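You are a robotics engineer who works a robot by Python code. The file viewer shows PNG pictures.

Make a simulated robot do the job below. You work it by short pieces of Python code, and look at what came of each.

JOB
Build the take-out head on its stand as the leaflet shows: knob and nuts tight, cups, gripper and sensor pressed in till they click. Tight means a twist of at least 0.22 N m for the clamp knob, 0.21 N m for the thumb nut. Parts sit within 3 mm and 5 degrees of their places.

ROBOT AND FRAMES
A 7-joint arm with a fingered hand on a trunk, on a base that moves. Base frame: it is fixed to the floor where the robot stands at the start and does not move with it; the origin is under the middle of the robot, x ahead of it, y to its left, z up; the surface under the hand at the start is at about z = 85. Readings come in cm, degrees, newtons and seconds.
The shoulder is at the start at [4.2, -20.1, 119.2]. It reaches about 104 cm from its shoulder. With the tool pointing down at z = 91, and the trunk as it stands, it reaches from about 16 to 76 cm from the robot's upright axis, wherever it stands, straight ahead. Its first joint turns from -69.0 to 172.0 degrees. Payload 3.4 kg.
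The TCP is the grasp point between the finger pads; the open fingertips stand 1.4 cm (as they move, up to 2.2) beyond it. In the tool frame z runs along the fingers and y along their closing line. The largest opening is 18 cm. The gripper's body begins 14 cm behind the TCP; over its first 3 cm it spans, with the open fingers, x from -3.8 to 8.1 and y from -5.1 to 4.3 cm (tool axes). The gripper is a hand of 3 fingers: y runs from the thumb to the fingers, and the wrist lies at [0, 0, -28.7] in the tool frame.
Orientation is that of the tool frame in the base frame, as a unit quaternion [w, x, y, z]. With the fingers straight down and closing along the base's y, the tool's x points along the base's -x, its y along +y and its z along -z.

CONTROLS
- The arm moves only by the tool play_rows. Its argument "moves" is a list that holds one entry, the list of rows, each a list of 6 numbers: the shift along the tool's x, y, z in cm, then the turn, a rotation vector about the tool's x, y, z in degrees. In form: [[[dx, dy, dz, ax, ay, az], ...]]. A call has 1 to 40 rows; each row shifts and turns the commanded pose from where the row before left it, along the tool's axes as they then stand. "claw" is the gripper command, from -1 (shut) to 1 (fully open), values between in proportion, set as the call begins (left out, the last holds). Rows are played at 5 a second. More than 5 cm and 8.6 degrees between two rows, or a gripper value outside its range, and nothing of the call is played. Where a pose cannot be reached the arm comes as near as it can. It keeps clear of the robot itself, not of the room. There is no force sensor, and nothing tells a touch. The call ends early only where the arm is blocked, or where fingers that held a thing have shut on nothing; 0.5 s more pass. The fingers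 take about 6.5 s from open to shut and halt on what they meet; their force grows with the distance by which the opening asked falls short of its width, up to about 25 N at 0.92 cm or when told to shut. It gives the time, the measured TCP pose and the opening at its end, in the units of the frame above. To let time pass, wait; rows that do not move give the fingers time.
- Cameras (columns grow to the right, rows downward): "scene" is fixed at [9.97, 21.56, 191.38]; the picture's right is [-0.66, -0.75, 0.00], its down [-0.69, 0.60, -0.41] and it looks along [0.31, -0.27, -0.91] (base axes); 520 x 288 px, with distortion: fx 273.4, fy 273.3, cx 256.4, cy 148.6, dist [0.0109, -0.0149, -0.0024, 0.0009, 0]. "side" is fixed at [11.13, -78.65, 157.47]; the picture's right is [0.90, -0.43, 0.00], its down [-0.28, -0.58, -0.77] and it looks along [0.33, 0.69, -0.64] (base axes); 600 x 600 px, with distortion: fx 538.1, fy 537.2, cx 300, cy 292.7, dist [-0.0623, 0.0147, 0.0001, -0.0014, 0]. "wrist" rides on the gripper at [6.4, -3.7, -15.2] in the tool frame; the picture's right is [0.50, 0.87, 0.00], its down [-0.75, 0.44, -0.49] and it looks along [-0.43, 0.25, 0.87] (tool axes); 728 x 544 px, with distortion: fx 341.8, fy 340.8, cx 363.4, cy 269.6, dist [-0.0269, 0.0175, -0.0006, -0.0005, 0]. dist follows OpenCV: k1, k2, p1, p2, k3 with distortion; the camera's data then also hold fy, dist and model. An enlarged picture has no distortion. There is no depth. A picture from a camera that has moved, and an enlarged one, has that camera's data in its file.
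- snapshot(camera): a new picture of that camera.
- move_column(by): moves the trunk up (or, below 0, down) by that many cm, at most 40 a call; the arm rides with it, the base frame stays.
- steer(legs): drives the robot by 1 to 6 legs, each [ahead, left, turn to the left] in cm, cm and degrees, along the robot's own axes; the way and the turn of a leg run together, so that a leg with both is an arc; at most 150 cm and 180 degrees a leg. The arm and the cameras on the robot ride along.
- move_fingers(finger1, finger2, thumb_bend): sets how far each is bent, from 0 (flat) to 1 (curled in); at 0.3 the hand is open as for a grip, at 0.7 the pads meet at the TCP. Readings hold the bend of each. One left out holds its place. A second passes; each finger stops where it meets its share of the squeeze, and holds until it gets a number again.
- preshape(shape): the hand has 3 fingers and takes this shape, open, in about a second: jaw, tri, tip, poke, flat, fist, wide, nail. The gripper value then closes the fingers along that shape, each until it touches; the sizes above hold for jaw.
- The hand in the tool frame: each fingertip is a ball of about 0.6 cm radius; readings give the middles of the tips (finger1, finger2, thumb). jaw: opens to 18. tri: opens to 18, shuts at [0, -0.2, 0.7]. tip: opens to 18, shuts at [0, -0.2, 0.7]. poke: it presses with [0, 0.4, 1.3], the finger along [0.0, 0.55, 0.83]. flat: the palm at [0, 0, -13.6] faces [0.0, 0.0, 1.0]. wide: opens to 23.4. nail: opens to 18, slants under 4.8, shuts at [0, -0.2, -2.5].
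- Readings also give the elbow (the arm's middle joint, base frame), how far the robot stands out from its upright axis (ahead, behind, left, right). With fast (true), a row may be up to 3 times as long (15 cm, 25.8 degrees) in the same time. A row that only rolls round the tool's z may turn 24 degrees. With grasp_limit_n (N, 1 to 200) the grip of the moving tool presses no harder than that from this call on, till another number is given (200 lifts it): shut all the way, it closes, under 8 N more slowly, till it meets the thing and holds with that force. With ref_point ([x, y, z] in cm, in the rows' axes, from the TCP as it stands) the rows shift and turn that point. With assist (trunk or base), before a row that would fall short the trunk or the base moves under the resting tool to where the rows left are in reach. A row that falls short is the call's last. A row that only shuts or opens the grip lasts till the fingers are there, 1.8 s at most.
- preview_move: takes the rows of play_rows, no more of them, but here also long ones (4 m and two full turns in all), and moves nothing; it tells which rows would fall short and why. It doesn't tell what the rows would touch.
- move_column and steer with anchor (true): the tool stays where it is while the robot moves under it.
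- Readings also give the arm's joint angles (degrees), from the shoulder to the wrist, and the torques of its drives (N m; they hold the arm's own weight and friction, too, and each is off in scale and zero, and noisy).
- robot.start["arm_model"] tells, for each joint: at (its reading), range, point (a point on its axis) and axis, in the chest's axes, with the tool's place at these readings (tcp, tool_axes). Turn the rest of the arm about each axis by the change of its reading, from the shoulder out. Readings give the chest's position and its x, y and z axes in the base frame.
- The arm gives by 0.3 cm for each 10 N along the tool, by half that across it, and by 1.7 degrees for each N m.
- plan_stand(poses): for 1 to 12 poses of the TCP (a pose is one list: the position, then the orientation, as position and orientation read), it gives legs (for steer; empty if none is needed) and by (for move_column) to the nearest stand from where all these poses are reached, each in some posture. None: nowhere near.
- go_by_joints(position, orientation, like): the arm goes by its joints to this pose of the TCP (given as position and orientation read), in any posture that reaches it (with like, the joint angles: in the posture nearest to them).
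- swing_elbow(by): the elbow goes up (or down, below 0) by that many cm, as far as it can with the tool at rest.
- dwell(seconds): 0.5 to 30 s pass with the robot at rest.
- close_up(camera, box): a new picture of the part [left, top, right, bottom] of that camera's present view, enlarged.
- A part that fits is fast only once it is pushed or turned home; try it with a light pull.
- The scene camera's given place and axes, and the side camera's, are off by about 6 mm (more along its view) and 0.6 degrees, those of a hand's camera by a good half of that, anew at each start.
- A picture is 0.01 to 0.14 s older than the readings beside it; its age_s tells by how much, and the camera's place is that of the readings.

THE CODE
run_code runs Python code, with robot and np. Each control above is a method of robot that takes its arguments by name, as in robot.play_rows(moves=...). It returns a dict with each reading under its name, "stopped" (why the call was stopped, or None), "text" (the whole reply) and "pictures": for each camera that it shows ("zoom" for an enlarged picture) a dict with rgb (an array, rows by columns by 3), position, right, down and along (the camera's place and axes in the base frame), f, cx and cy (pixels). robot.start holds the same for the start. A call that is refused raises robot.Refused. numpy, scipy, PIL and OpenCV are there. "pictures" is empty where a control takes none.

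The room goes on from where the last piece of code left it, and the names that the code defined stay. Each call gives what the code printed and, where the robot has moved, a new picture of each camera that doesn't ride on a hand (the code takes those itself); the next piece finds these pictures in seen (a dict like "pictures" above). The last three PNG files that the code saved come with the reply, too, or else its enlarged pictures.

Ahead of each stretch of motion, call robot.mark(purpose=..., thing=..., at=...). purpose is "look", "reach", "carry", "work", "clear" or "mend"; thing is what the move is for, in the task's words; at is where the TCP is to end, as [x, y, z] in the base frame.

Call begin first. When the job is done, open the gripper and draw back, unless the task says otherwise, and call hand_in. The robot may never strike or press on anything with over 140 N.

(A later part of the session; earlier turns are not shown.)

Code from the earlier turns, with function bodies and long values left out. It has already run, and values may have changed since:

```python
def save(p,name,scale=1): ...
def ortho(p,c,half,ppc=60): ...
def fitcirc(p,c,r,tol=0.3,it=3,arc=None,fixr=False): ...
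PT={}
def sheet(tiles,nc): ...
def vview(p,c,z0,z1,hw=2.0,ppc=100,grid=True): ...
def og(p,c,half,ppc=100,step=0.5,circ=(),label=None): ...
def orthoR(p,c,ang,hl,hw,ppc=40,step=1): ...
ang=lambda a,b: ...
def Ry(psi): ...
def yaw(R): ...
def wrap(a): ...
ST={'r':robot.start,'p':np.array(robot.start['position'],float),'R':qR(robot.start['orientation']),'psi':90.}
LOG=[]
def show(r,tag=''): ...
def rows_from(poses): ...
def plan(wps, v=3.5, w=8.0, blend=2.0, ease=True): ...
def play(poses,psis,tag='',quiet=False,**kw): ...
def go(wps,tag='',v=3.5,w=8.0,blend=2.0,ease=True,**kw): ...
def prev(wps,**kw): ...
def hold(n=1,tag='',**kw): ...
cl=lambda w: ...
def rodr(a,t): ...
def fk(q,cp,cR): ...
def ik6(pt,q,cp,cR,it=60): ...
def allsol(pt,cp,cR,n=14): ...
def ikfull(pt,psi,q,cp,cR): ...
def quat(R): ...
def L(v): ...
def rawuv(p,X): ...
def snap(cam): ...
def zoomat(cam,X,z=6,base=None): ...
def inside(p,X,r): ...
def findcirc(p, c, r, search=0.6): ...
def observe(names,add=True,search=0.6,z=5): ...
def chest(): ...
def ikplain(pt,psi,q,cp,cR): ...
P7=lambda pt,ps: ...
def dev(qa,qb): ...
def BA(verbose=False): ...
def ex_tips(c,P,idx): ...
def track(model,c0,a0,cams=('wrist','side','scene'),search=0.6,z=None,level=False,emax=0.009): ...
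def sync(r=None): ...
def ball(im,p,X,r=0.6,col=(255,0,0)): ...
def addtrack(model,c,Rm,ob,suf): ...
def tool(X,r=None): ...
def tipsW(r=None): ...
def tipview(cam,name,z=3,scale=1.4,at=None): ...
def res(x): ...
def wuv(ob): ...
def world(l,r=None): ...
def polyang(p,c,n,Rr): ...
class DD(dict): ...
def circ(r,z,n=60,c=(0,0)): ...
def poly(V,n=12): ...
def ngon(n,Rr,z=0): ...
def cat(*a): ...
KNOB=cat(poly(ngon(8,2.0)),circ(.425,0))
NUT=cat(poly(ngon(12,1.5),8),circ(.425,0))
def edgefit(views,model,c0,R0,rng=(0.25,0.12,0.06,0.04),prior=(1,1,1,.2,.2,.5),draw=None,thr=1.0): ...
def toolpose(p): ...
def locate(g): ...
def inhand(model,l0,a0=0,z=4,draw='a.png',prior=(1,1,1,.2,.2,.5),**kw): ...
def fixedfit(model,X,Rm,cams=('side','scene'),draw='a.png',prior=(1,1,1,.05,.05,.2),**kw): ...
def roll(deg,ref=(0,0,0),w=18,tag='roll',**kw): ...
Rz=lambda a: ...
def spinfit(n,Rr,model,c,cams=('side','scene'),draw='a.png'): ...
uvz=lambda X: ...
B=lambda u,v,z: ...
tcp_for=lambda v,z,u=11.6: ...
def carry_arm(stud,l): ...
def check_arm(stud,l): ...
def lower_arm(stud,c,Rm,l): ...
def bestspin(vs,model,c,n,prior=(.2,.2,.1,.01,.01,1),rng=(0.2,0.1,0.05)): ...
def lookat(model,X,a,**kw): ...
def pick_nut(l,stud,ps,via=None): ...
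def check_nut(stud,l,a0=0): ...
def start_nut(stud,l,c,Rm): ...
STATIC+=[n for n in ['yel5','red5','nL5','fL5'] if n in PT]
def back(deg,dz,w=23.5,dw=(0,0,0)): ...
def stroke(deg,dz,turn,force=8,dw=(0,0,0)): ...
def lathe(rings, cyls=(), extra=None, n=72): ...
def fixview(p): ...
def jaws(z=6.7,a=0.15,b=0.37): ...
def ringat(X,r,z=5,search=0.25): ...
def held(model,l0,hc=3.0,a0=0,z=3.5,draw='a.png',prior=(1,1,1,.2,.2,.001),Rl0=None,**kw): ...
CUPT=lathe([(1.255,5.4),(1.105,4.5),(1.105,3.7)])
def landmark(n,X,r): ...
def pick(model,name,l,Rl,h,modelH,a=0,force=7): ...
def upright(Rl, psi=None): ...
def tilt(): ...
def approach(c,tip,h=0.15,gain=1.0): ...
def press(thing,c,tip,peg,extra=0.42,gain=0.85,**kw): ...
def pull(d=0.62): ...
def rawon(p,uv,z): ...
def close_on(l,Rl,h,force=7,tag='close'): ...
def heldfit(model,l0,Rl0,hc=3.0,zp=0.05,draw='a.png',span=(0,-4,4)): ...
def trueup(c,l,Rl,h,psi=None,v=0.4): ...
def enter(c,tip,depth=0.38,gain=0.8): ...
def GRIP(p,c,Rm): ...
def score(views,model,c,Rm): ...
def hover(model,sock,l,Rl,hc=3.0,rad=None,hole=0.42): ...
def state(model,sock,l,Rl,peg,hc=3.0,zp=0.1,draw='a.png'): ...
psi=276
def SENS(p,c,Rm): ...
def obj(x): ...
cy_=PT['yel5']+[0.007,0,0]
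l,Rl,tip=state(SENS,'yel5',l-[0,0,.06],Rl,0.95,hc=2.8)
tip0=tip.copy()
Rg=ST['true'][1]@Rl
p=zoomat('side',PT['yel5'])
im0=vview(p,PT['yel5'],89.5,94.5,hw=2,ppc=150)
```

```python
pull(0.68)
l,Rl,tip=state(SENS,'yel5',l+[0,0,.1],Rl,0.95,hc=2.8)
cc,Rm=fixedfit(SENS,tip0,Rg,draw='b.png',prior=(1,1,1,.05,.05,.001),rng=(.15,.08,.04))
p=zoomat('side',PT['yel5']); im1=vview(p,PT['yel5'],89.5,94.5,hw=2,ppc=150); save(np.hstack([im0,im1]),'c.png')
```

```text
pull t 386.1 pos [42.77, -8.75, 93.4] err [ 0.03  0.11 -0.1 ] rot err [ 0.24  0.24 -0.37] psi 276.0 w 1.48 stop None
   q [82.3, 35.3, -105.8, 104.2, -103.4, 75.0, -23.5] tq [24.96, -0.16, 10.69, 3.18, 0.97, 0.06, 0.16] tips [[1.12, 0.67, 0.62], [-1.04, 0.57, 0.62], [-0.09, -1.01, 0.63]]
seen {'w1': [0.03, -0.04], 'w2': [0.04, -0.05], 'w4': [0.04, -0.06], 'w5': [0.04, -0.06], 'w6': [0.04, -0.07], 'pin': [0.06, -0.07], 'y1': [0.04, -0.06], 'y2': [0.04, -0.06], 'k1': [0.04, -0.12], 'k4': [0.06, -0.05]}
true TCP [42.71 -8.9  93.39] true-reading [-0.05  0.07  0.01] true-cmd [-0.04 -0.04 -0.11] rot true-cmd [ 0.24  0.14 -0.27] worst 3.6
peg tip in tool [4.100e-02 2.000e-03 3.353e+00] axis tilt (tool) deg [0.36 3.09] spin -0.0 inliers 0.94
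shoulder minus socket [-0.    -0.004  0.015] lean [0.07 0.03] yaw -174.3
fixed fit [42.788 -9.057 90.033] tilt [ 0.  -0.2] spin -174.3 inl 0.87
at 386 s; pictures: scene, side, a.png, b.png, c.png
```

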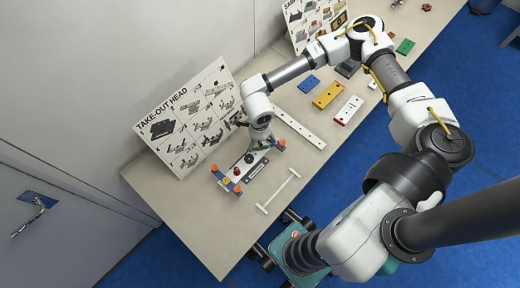

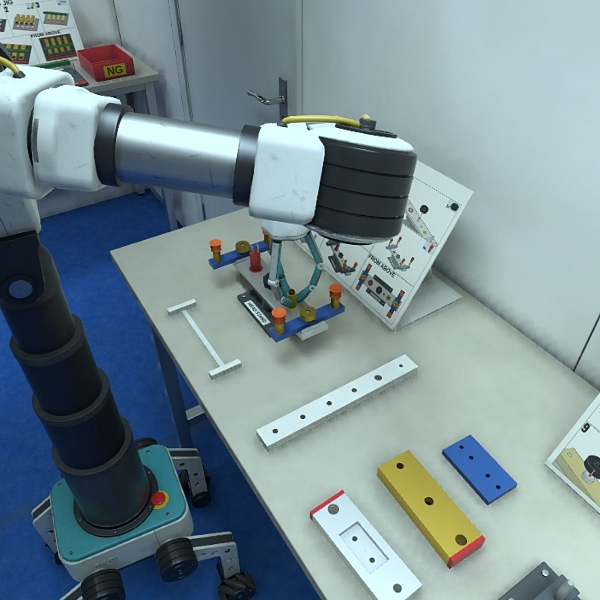

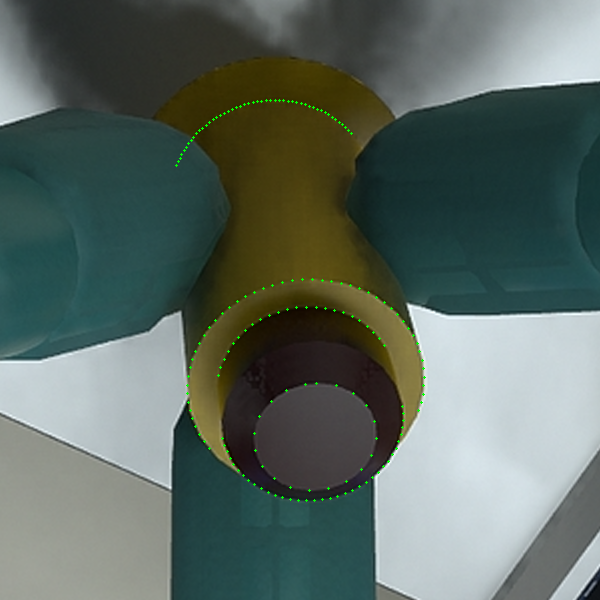

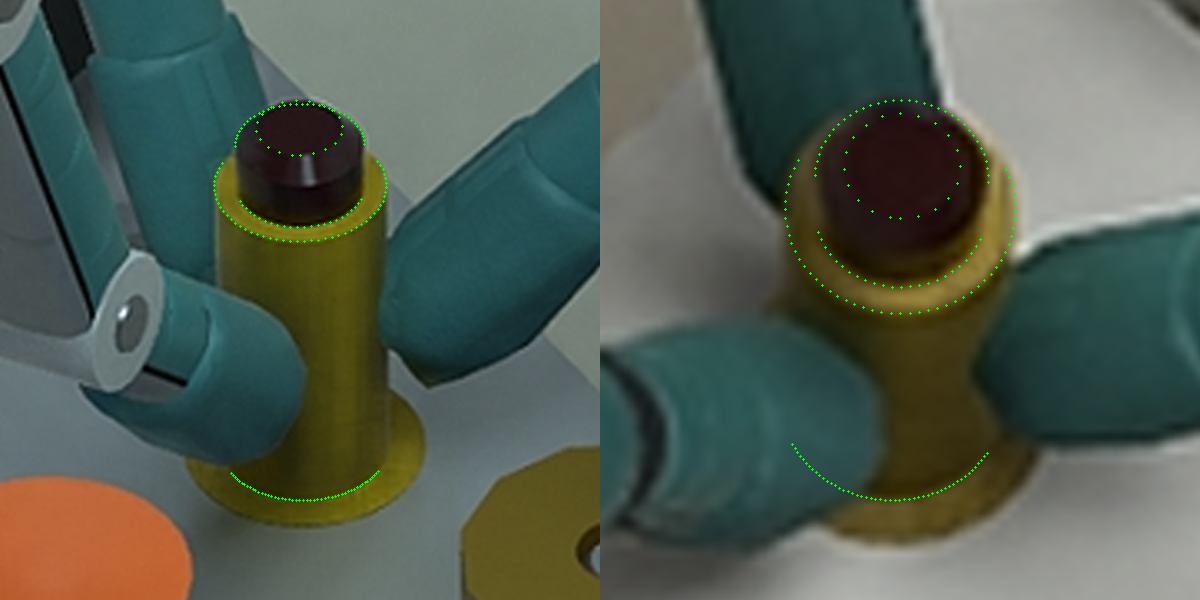

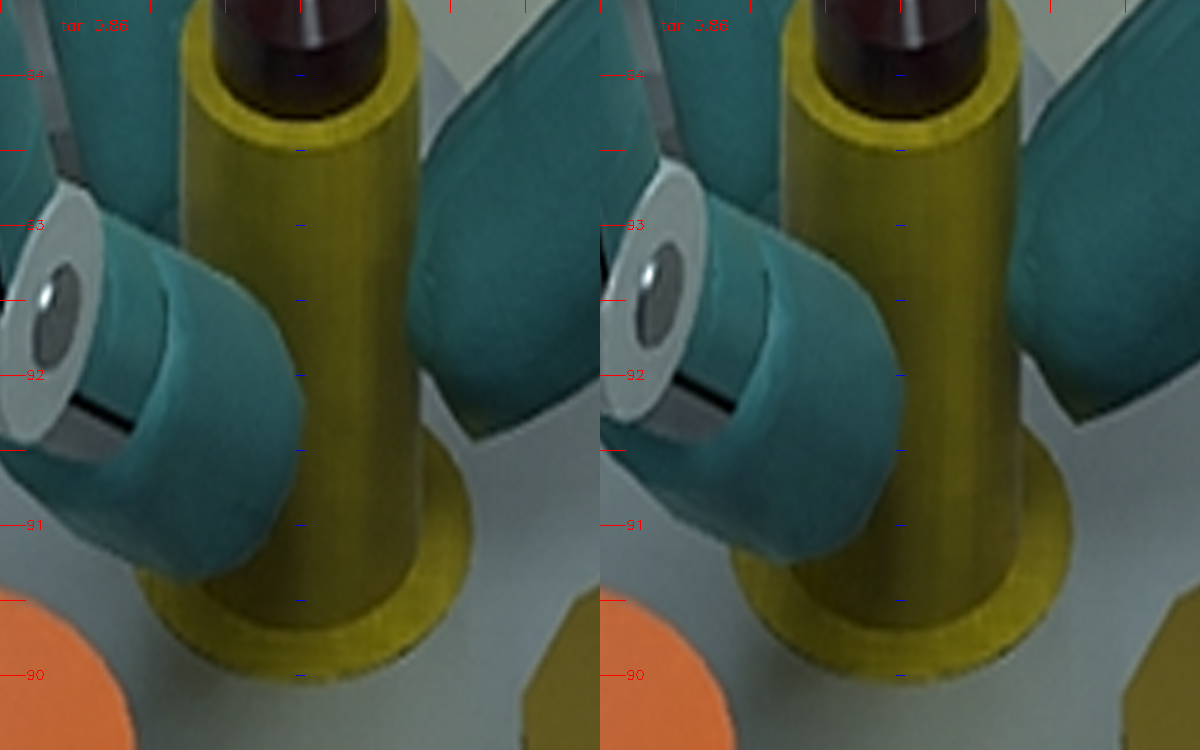

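```python
STATIC.remove('yel5')
t=tilt(); P=ST['p']+[0.04,-0.12,0]; E=np.array([39.0,-11.0,112.0])
w1=[(P+[0,0,0.8],psi,t),(np.r_[P[:2],99.3],psi,t*.6)]; w2=[(np.r_[P[:2],103],psi,t*.3),(E,psi)]
r=prev(w1+w2,v=2.5,blend=1.5); assert 'every row is in reach' in r['text']
robot.mark(purpose='clear',thing='sensor',at=E.tolist())
hold(1,'open',claw=cl(2.7))
go(w1,'up',v=2.5,blend=1)
go(w2,'back',v=1.6,blend=2,claw=cl(10))
save(snap('wrist'),'a.png',1.3)
ps_=zoomat('side',[42,-2,92],3); save(ps_,'b.png',1.6); pn_=zoomat('scene',[42,-2,92],3); save(pn_,'c.png',2)
print(ST['r']['text'])
```

```text
10 every row is in reach
fingertips at the last pose, as now bent (base frame): [[40.1, -11.4, 111.5], [38.0, -11.5, 111.5], [38.9, -9.8, 111.5]]
open t 387.7 pos [42.82, -8.73, 93.8] err [0.08 0.13 0.3 ] rot err [ 0.24  0.13 -0.37] psi 276.0 w 2.77 stop None
   q [82.5, 35.2, -105.6, 104.3, -103.2, 75.2, -23.5] tq [21.39, 0.9, 8.28, 2.35, 0.87, -0.06, 0.14] tips [[1.7, 0.98, 0.72], [-1.74, 1.03, 0.67], [-0.01, -2.04, 0.67]]
up t 389.2 pos [42.81, -8.91, 99.55] err [0.03 0.07 0.25] rot err [-0.05 -0.12 -0.26] psi 276.0 w 2.75 stop None
   q [86.8, 37.7, -102.4, 107.8, -98.5, 79.0, -24.2] tq [21.62, 0.46, 9.1, 2.04, 0.95, 0.07, 0.06] tips [[1.7, 0.98, 0.72], [-1.74, 1.03, 0.67], [-0.01, -2.04, 0.67]]
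back t 391.8 pos [38.89, -10.98, 112.05] err [-0.11  0.02  0.05] rot err [-0.01  0.23 -0.27] psi 276.0 w 9.98 stop None
   q [97.1, 45.3, -95.7, 118.0, -85.9, 87.3, -23.4] tq [19.81, -0.62, 8.53, 1.01, 1.05, -0.02, 0.16] tips [[4.9, 2.71, 0.63], [-4.89, 2.85, 0.75], [0.09, -5.51, 0.7]]
time: 391.8
position: [38.89, -10.98, 112.05]
orientation: [0.0, 0.999, 0.05, -0.002]
width: 9.98
shape: jaw
bend: [0.48, 0.48, 0.48]
fingertips: [[4.9, 2.71, 0.63], [-4.89, 2.85, 0.75], [0.09, -5.51, 0.7]]
joint angles: [97.1, 45.3, -95.7, 118.0, -85.9, 87.3, -23.4]
joint torques: [19.81, -0.62, 8.53, 1.01, 1.05, -0.02, 0.16]
elbow: [31.36, -45.3, 142.47]
joints allow a turn about the tool's z of: [210.0, -140.0]
trunk travel left (down, up): [-49.9, 4.3]
robot x, y, heading: [-0.19, -0.11, 0.1]
stands out: [50.0, 25.5, 23.7, 52.9]
chest position: [0.32, -0.56, 139.08]
chest axes: [[1.0, 0.0, -0.0039], [0.0, 1.0, 0.0039], [0.0039, -0.0039, 1.0]]
at 392 s; pictures: scene, side, a.png, b.png, c.png
```

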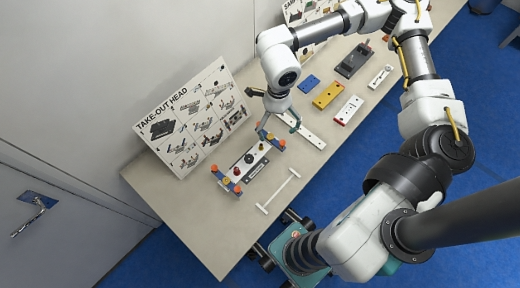

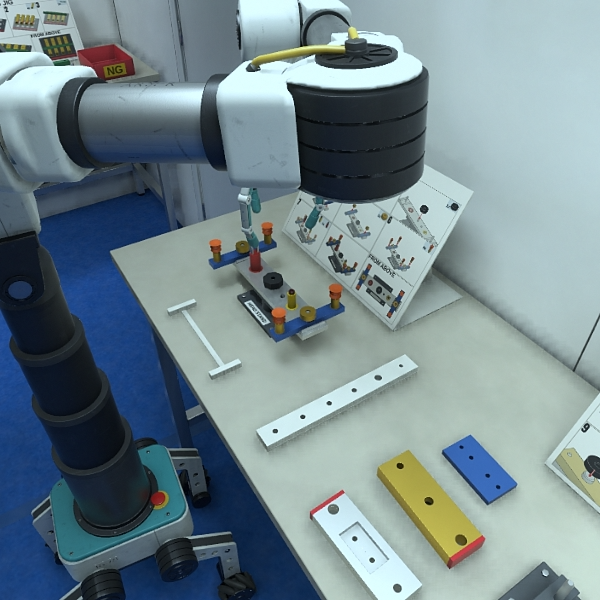

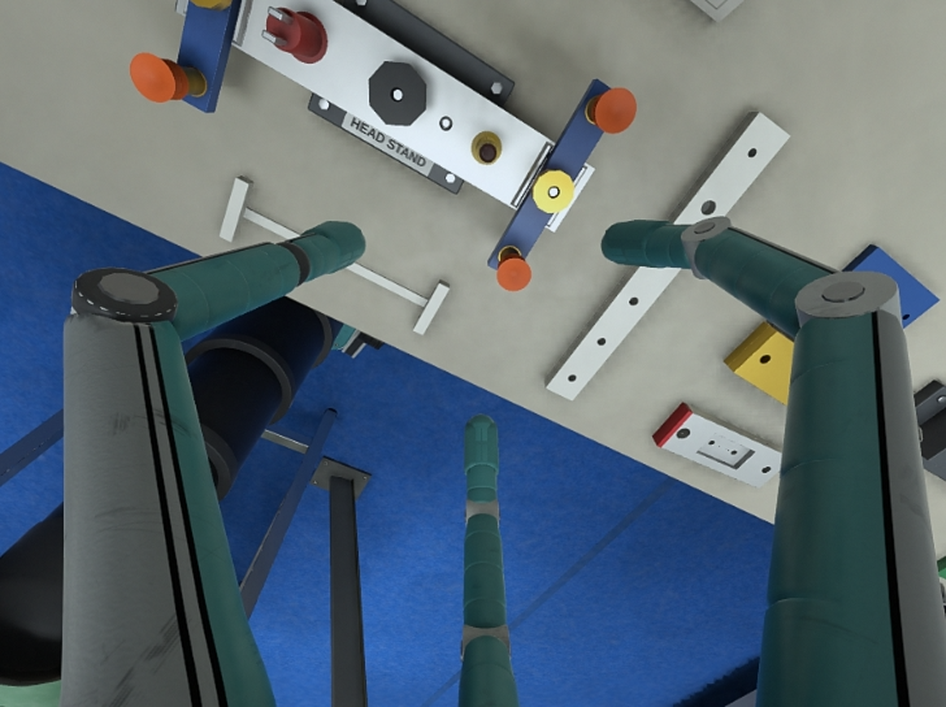

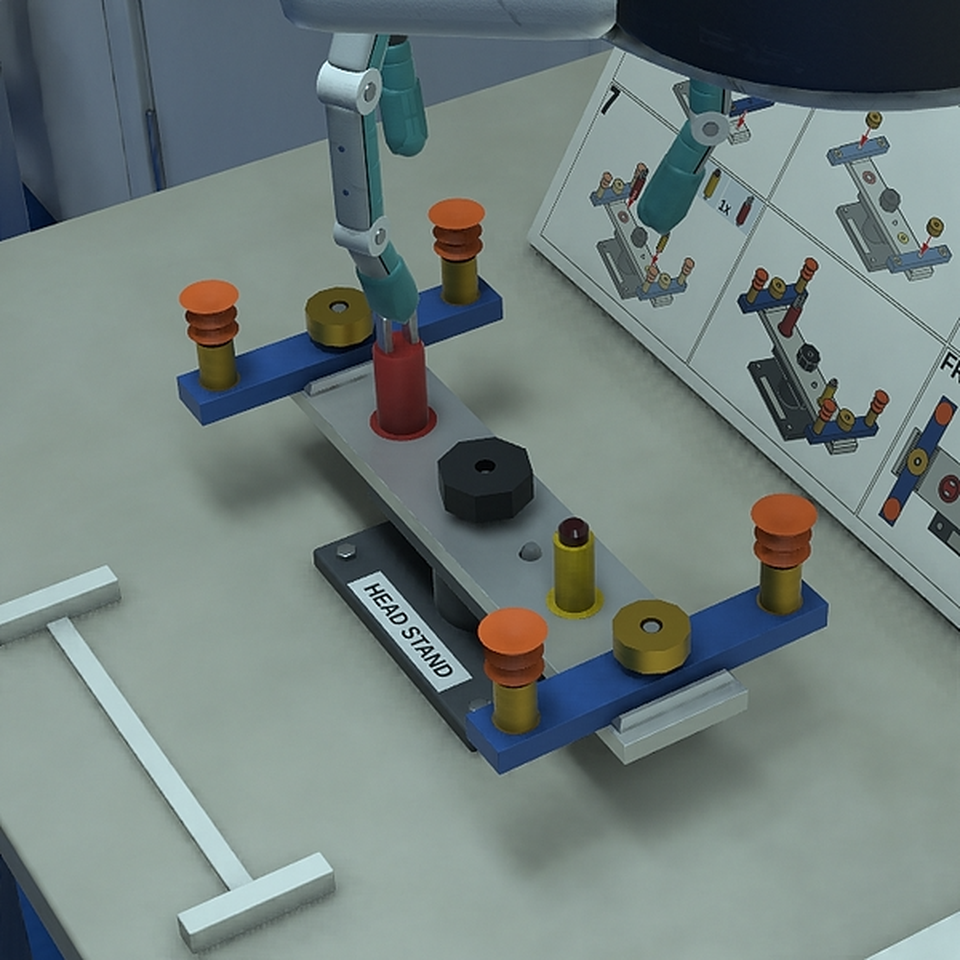

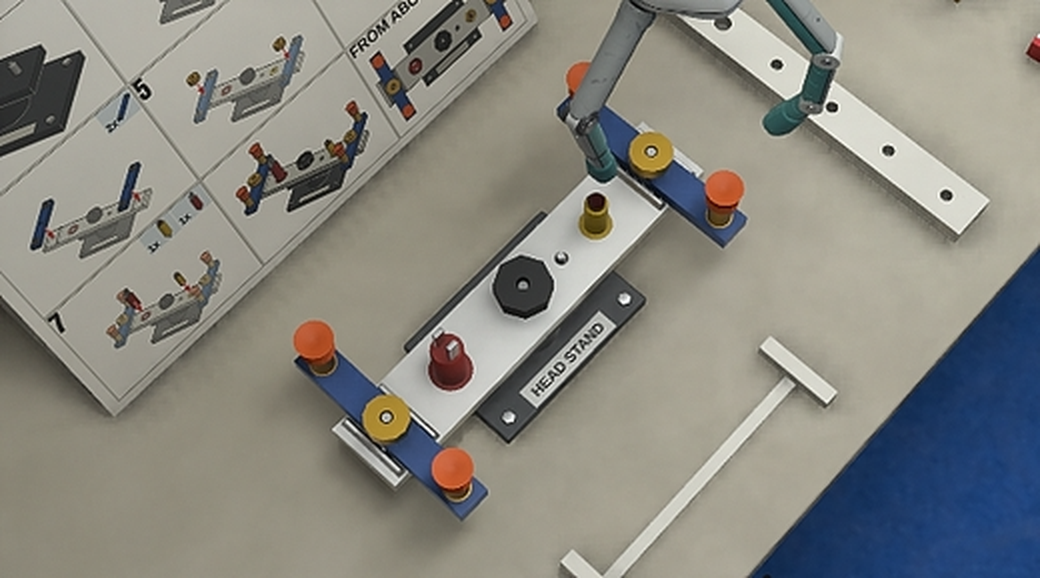

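```python
for n in ('nR5','fR5','nL5','fL5'):
    print(n,PT[n].round(2),end=' '); fixedfit(CUPT,PT[n]-[0,0,1.1],np.eye(3),draw=None,prior=(.1,.1,1,.03,.03,.001),rng=(.1,.05))
print('red',PT['red5'].round(2),end=' '); fixedfit(GRIP,PT['red5']-[0,0,.95],Rz(186.6),draw=None,prior=(.1,.1,1,.03,.03,.1),rng=(.1,.05))
print('yel',PT['yel5'].round(2),end=' '); fixedfit(SENS,PT['yel5']-[0,0,.95],np.eye(3),draw=None,prior=(.1,.1,1,.03,.03,.001),rng=(.1,.05))
for nm,M_,X,a,f in (('knob',KNOB,[42.0,-2.13,93.06],30.7,'a.png'),('nutL',NUT,[40.56,10.28,93.76],27.9,'b.png'),('nutR',NUT,[43.41,-14.55,93.75],7.0,'c.png')):
    print(nm,'was',a,end=' '); fixedfit(M_,np.array(X),Rz(a),draw=f,prior=(.2,.2,.2,.005,.005,.3),rng=(.12,.06,.04))
```

```text
nR5 [ 37.47 -15.29  92.16] fixed fit [ 37.47  -15.329  91.081] tilt [-0.  -0.1] spin -0.0 inl 0.92
fR5 [ 49.36 -13.85  92.16] fixed fit [ 49.372 -13.842  91.077] tilt [-0.1  0.1] spin 0.0 inl 0.78
nL5 [34.6   9.61 92.16] fixed fit [34.593  9.589 91.073] tilt [0.  0.1] spin 0.0 inl 0.90
fL5 [46.52 10.9  92.16] fixed fit [46.508 10.912 91.08 ] tilt [0.  0.1] spin -0.0 inl 0.93
red [41.16  4.83 90.96] fixed fit [41.152  4.827 90.042] tilt [0.1 0.1] spin -173.6 inl 0.80
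yel [42.78 -9.08 90.98] fixed fit [42.795 -9.067 90.037] tilt [-0.1 -0.1] spin -0.0 inl 0.89
knob was 30.7 fixed fit [42.034 -2.1   93.061] tilt [ 0. -0.] spin 31.7 inl 0.91
nutL was 27.9 fixed fit [40.517 10.293 93.749] tilt [-0. -0.] spin 28.3 inl 0.80
nutR was 7.0 fixed fit [ 43.424 -14.538  93.767] tilt [-0. -0.] spin 8.3 inl 0.86
at 392 s; pictures: a.png, b.png, c.png
```

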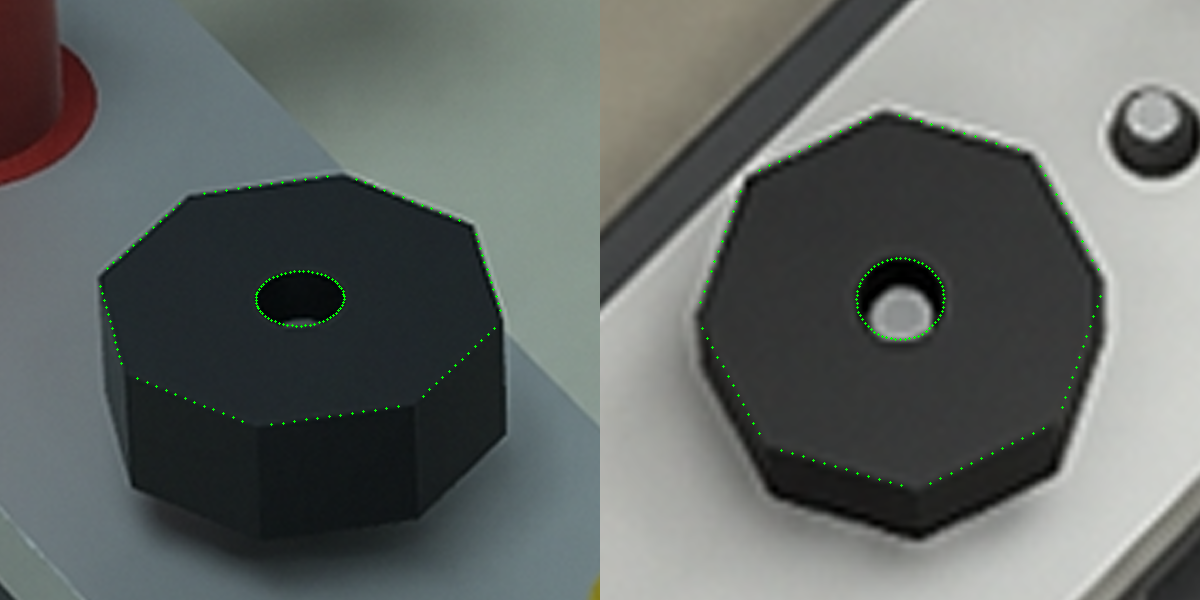

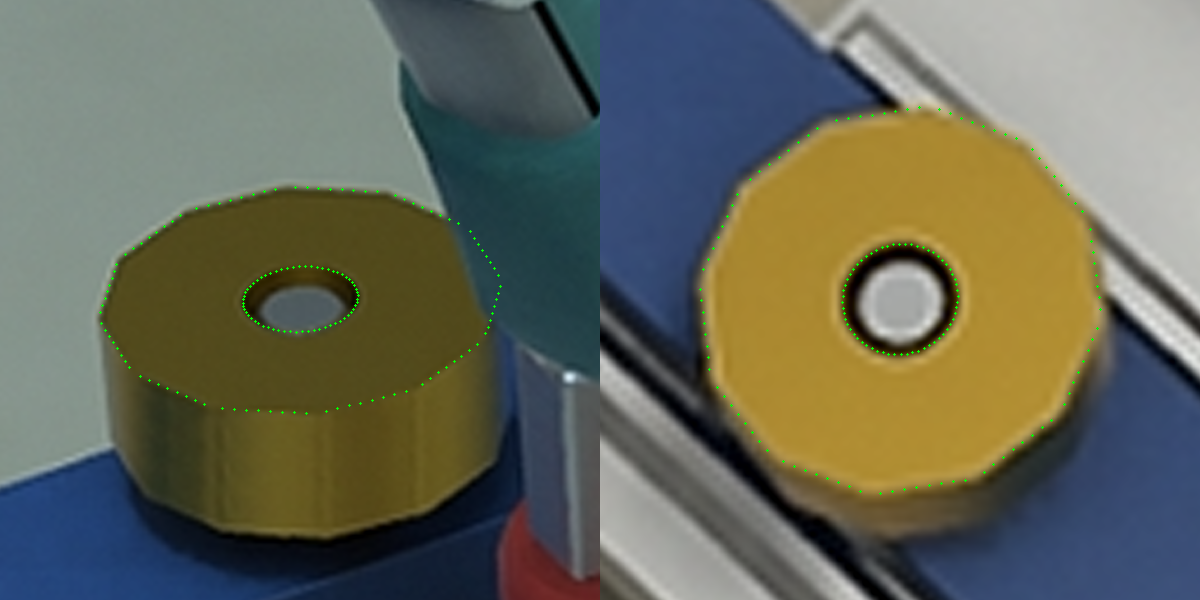

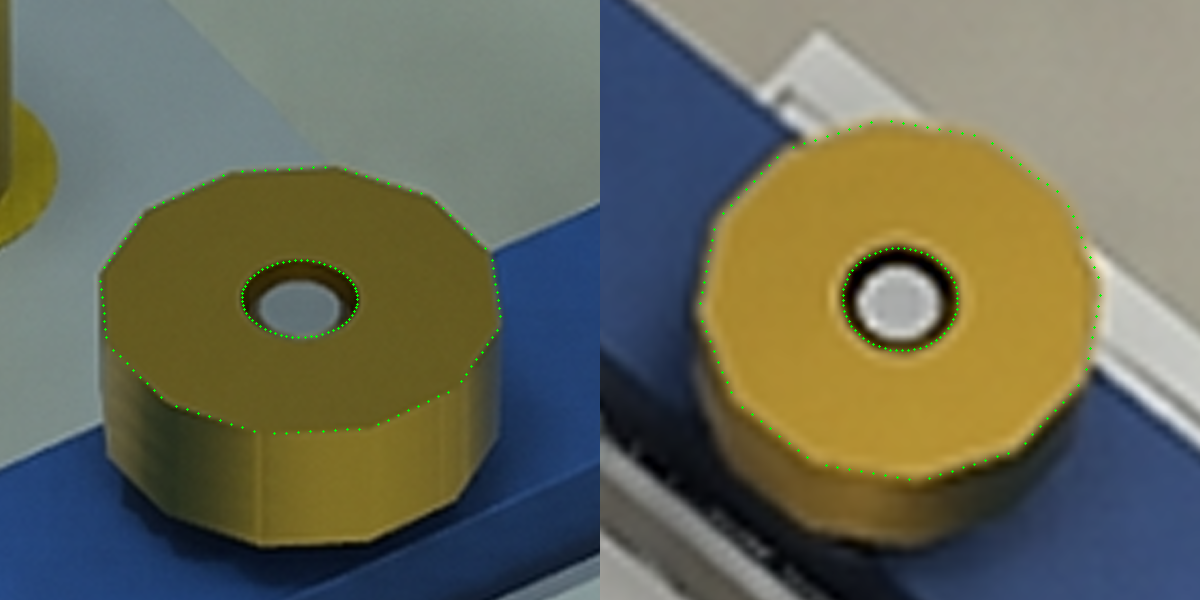

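```python
for tag,s in LOG:
    r=s['r']
    if tag.startswith('roll') or tag.startswith('tight'): print(tag,r['time'],s['p'][:2].round(1),'psi %.0f'%s['psi'],'j7',r['joint angles'][6],'tq',r['joint torques'][6])
for k,f in (('scene','a.png'),('side','b.png')):
    a=robot.start['pictures'][k]['rgb']; b=snap(k)['rgb']; save(np.vstack([a,b]) if k=='scene' else np.hstack([a,b]),f,2 if k=='scene' else 1.3)
```

```text
roll 78.5 [42.2 -2. ] psi 265 j7 -9.9 tq 0.1
roll 80.8 [41.8 -1.9] psi 100 j7 152.6 tq 0.15
roll 90.9 [41.8 -1.9] psi 100 j7 152.6 tq 0.19
roll 101.5 [41.8 -1.9] psi 100 j7 152.2 tq 0.13
roll 110.1 [42.1 -2.1] psi 230 j7 25.3 tq 0.17
roll 112.0 [42.  -2.2] psi 200 j7 54.5 tq 0.25
roll 113.8 [41.9 -2.2] psi 180 j7 73.8 tq 0.28
roll 115.4 [41.8 -2.1] psi 155 j7 98.2 tq 0.52
roll 189.3 [40.5 10.4] psi 94 j7 166.8 tq 0.15
roll 199.6 [40.5 10.4] psi 94 j7 166.6 tq 0.25
roll 209.9 [40.5 10.4] psi 94 j7 166.6 tq 0.2
roll 218.4 [40.5 10.4] psi 232 j7 31.1 tq 0.23
roll 220.1 [40.5 10.4] psi 207 j7 55.8 tq 0.41
roll 221.5 [40.5 10.4] psi 192 j7 70.5 tq 0.47
roll 224.2 [40.5 10.4] psi 180 j7 82.5 tq 0.2
roll 245.0 [ 43.5 -14.6] psi 72 j7 170.8 tq 0.23
roll 256.3 [ 43.5 -14.5] psi 74 j7 168.5 tq 0.15
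roll 267.5 [ 43.6 -14.5] psi 74 j7 168.7 tq 0.19
roll 275.4 [ 43.6 -14.4] psi 182 j7 61.5 tq 0.24
roll 276.9 [ 43.6 -14.4] psi 158 j7 85.2 tq 0.4
roll 278.3 [ 43.6 -14.4] psi 144 j7 98.6 tq 0.6
at 392 s; pictures: a.png, b.png
```

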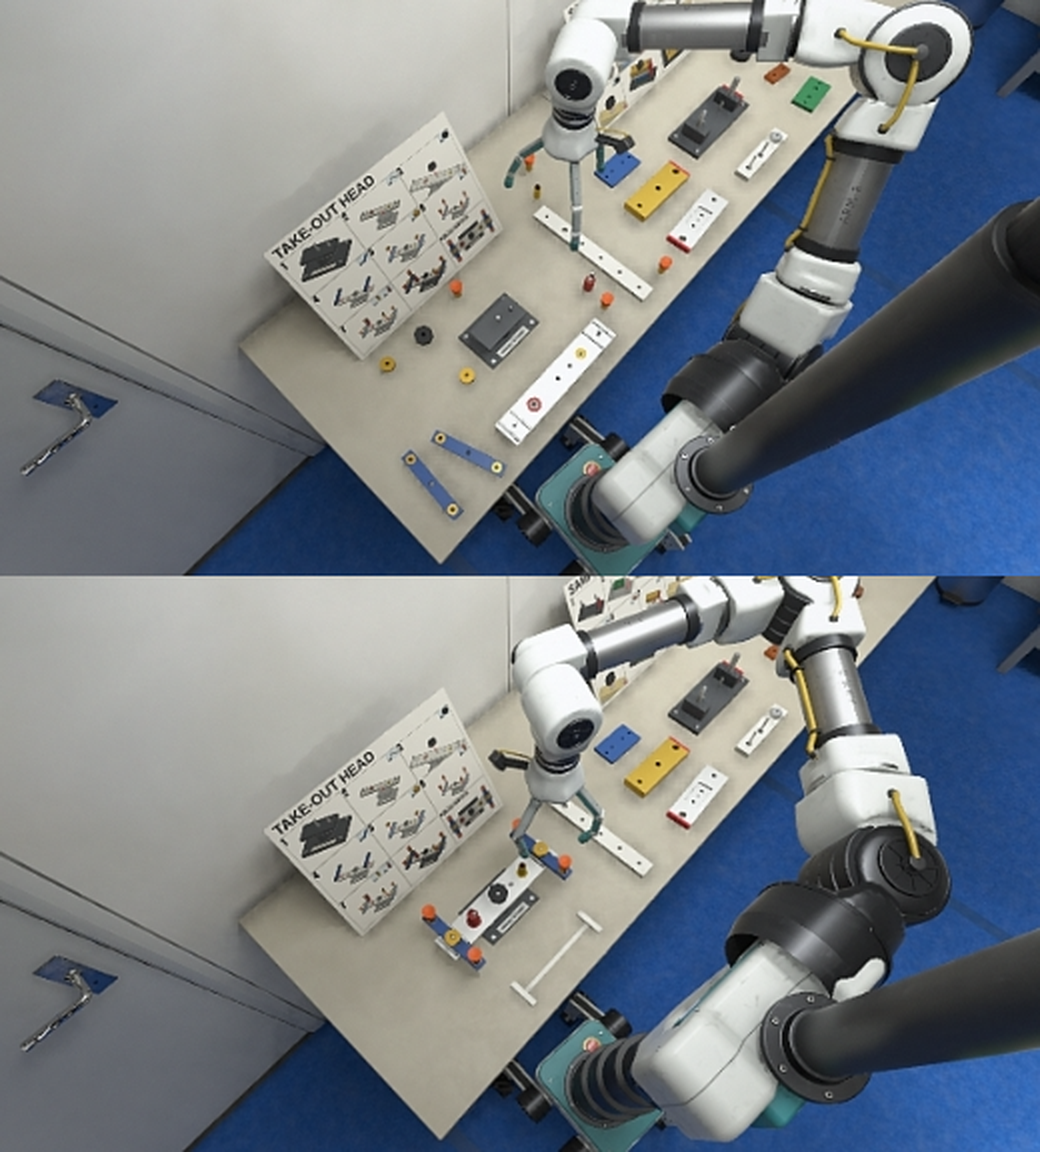

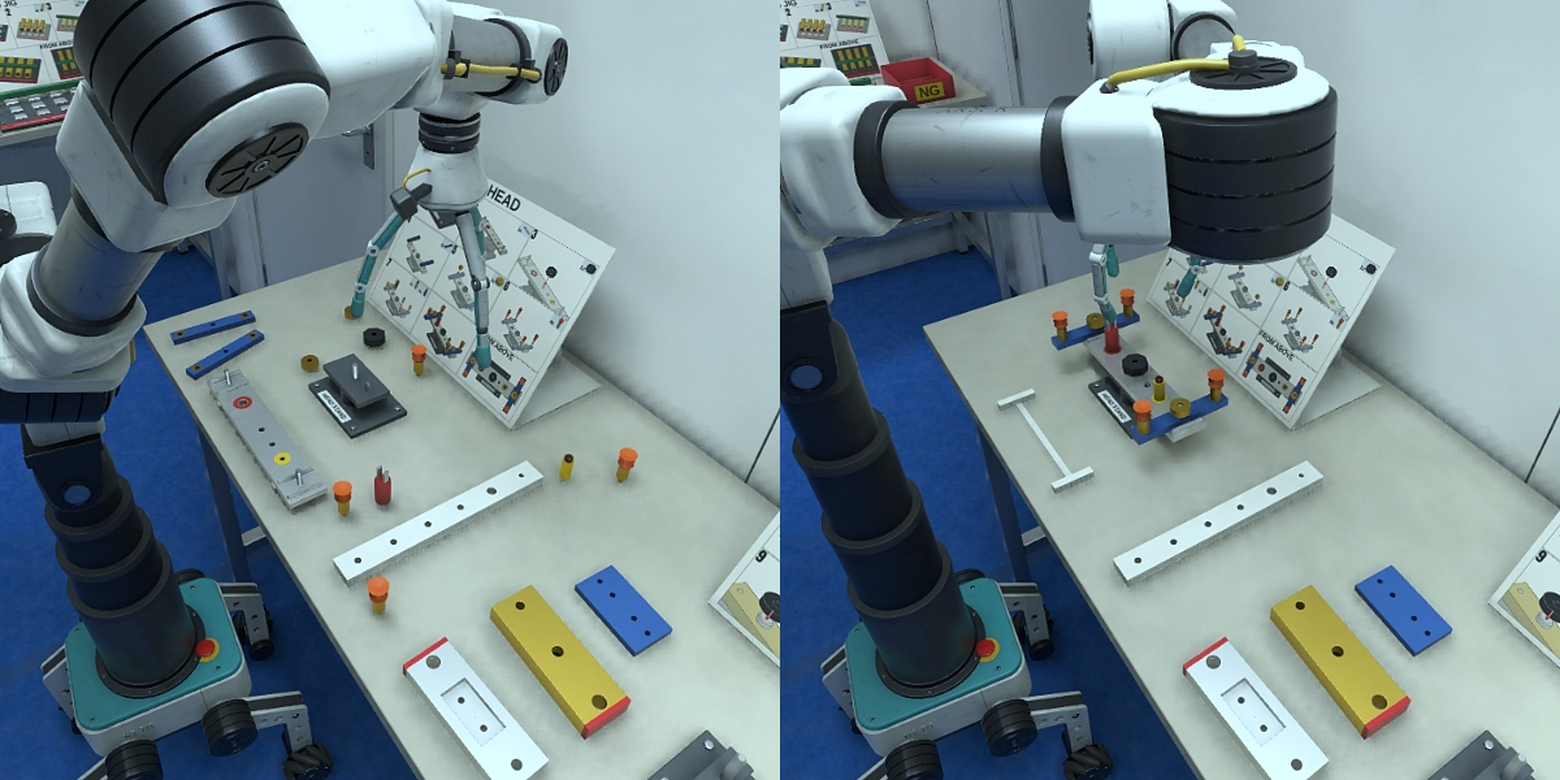

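Request:
hand_in()

```text
Handed in.
```

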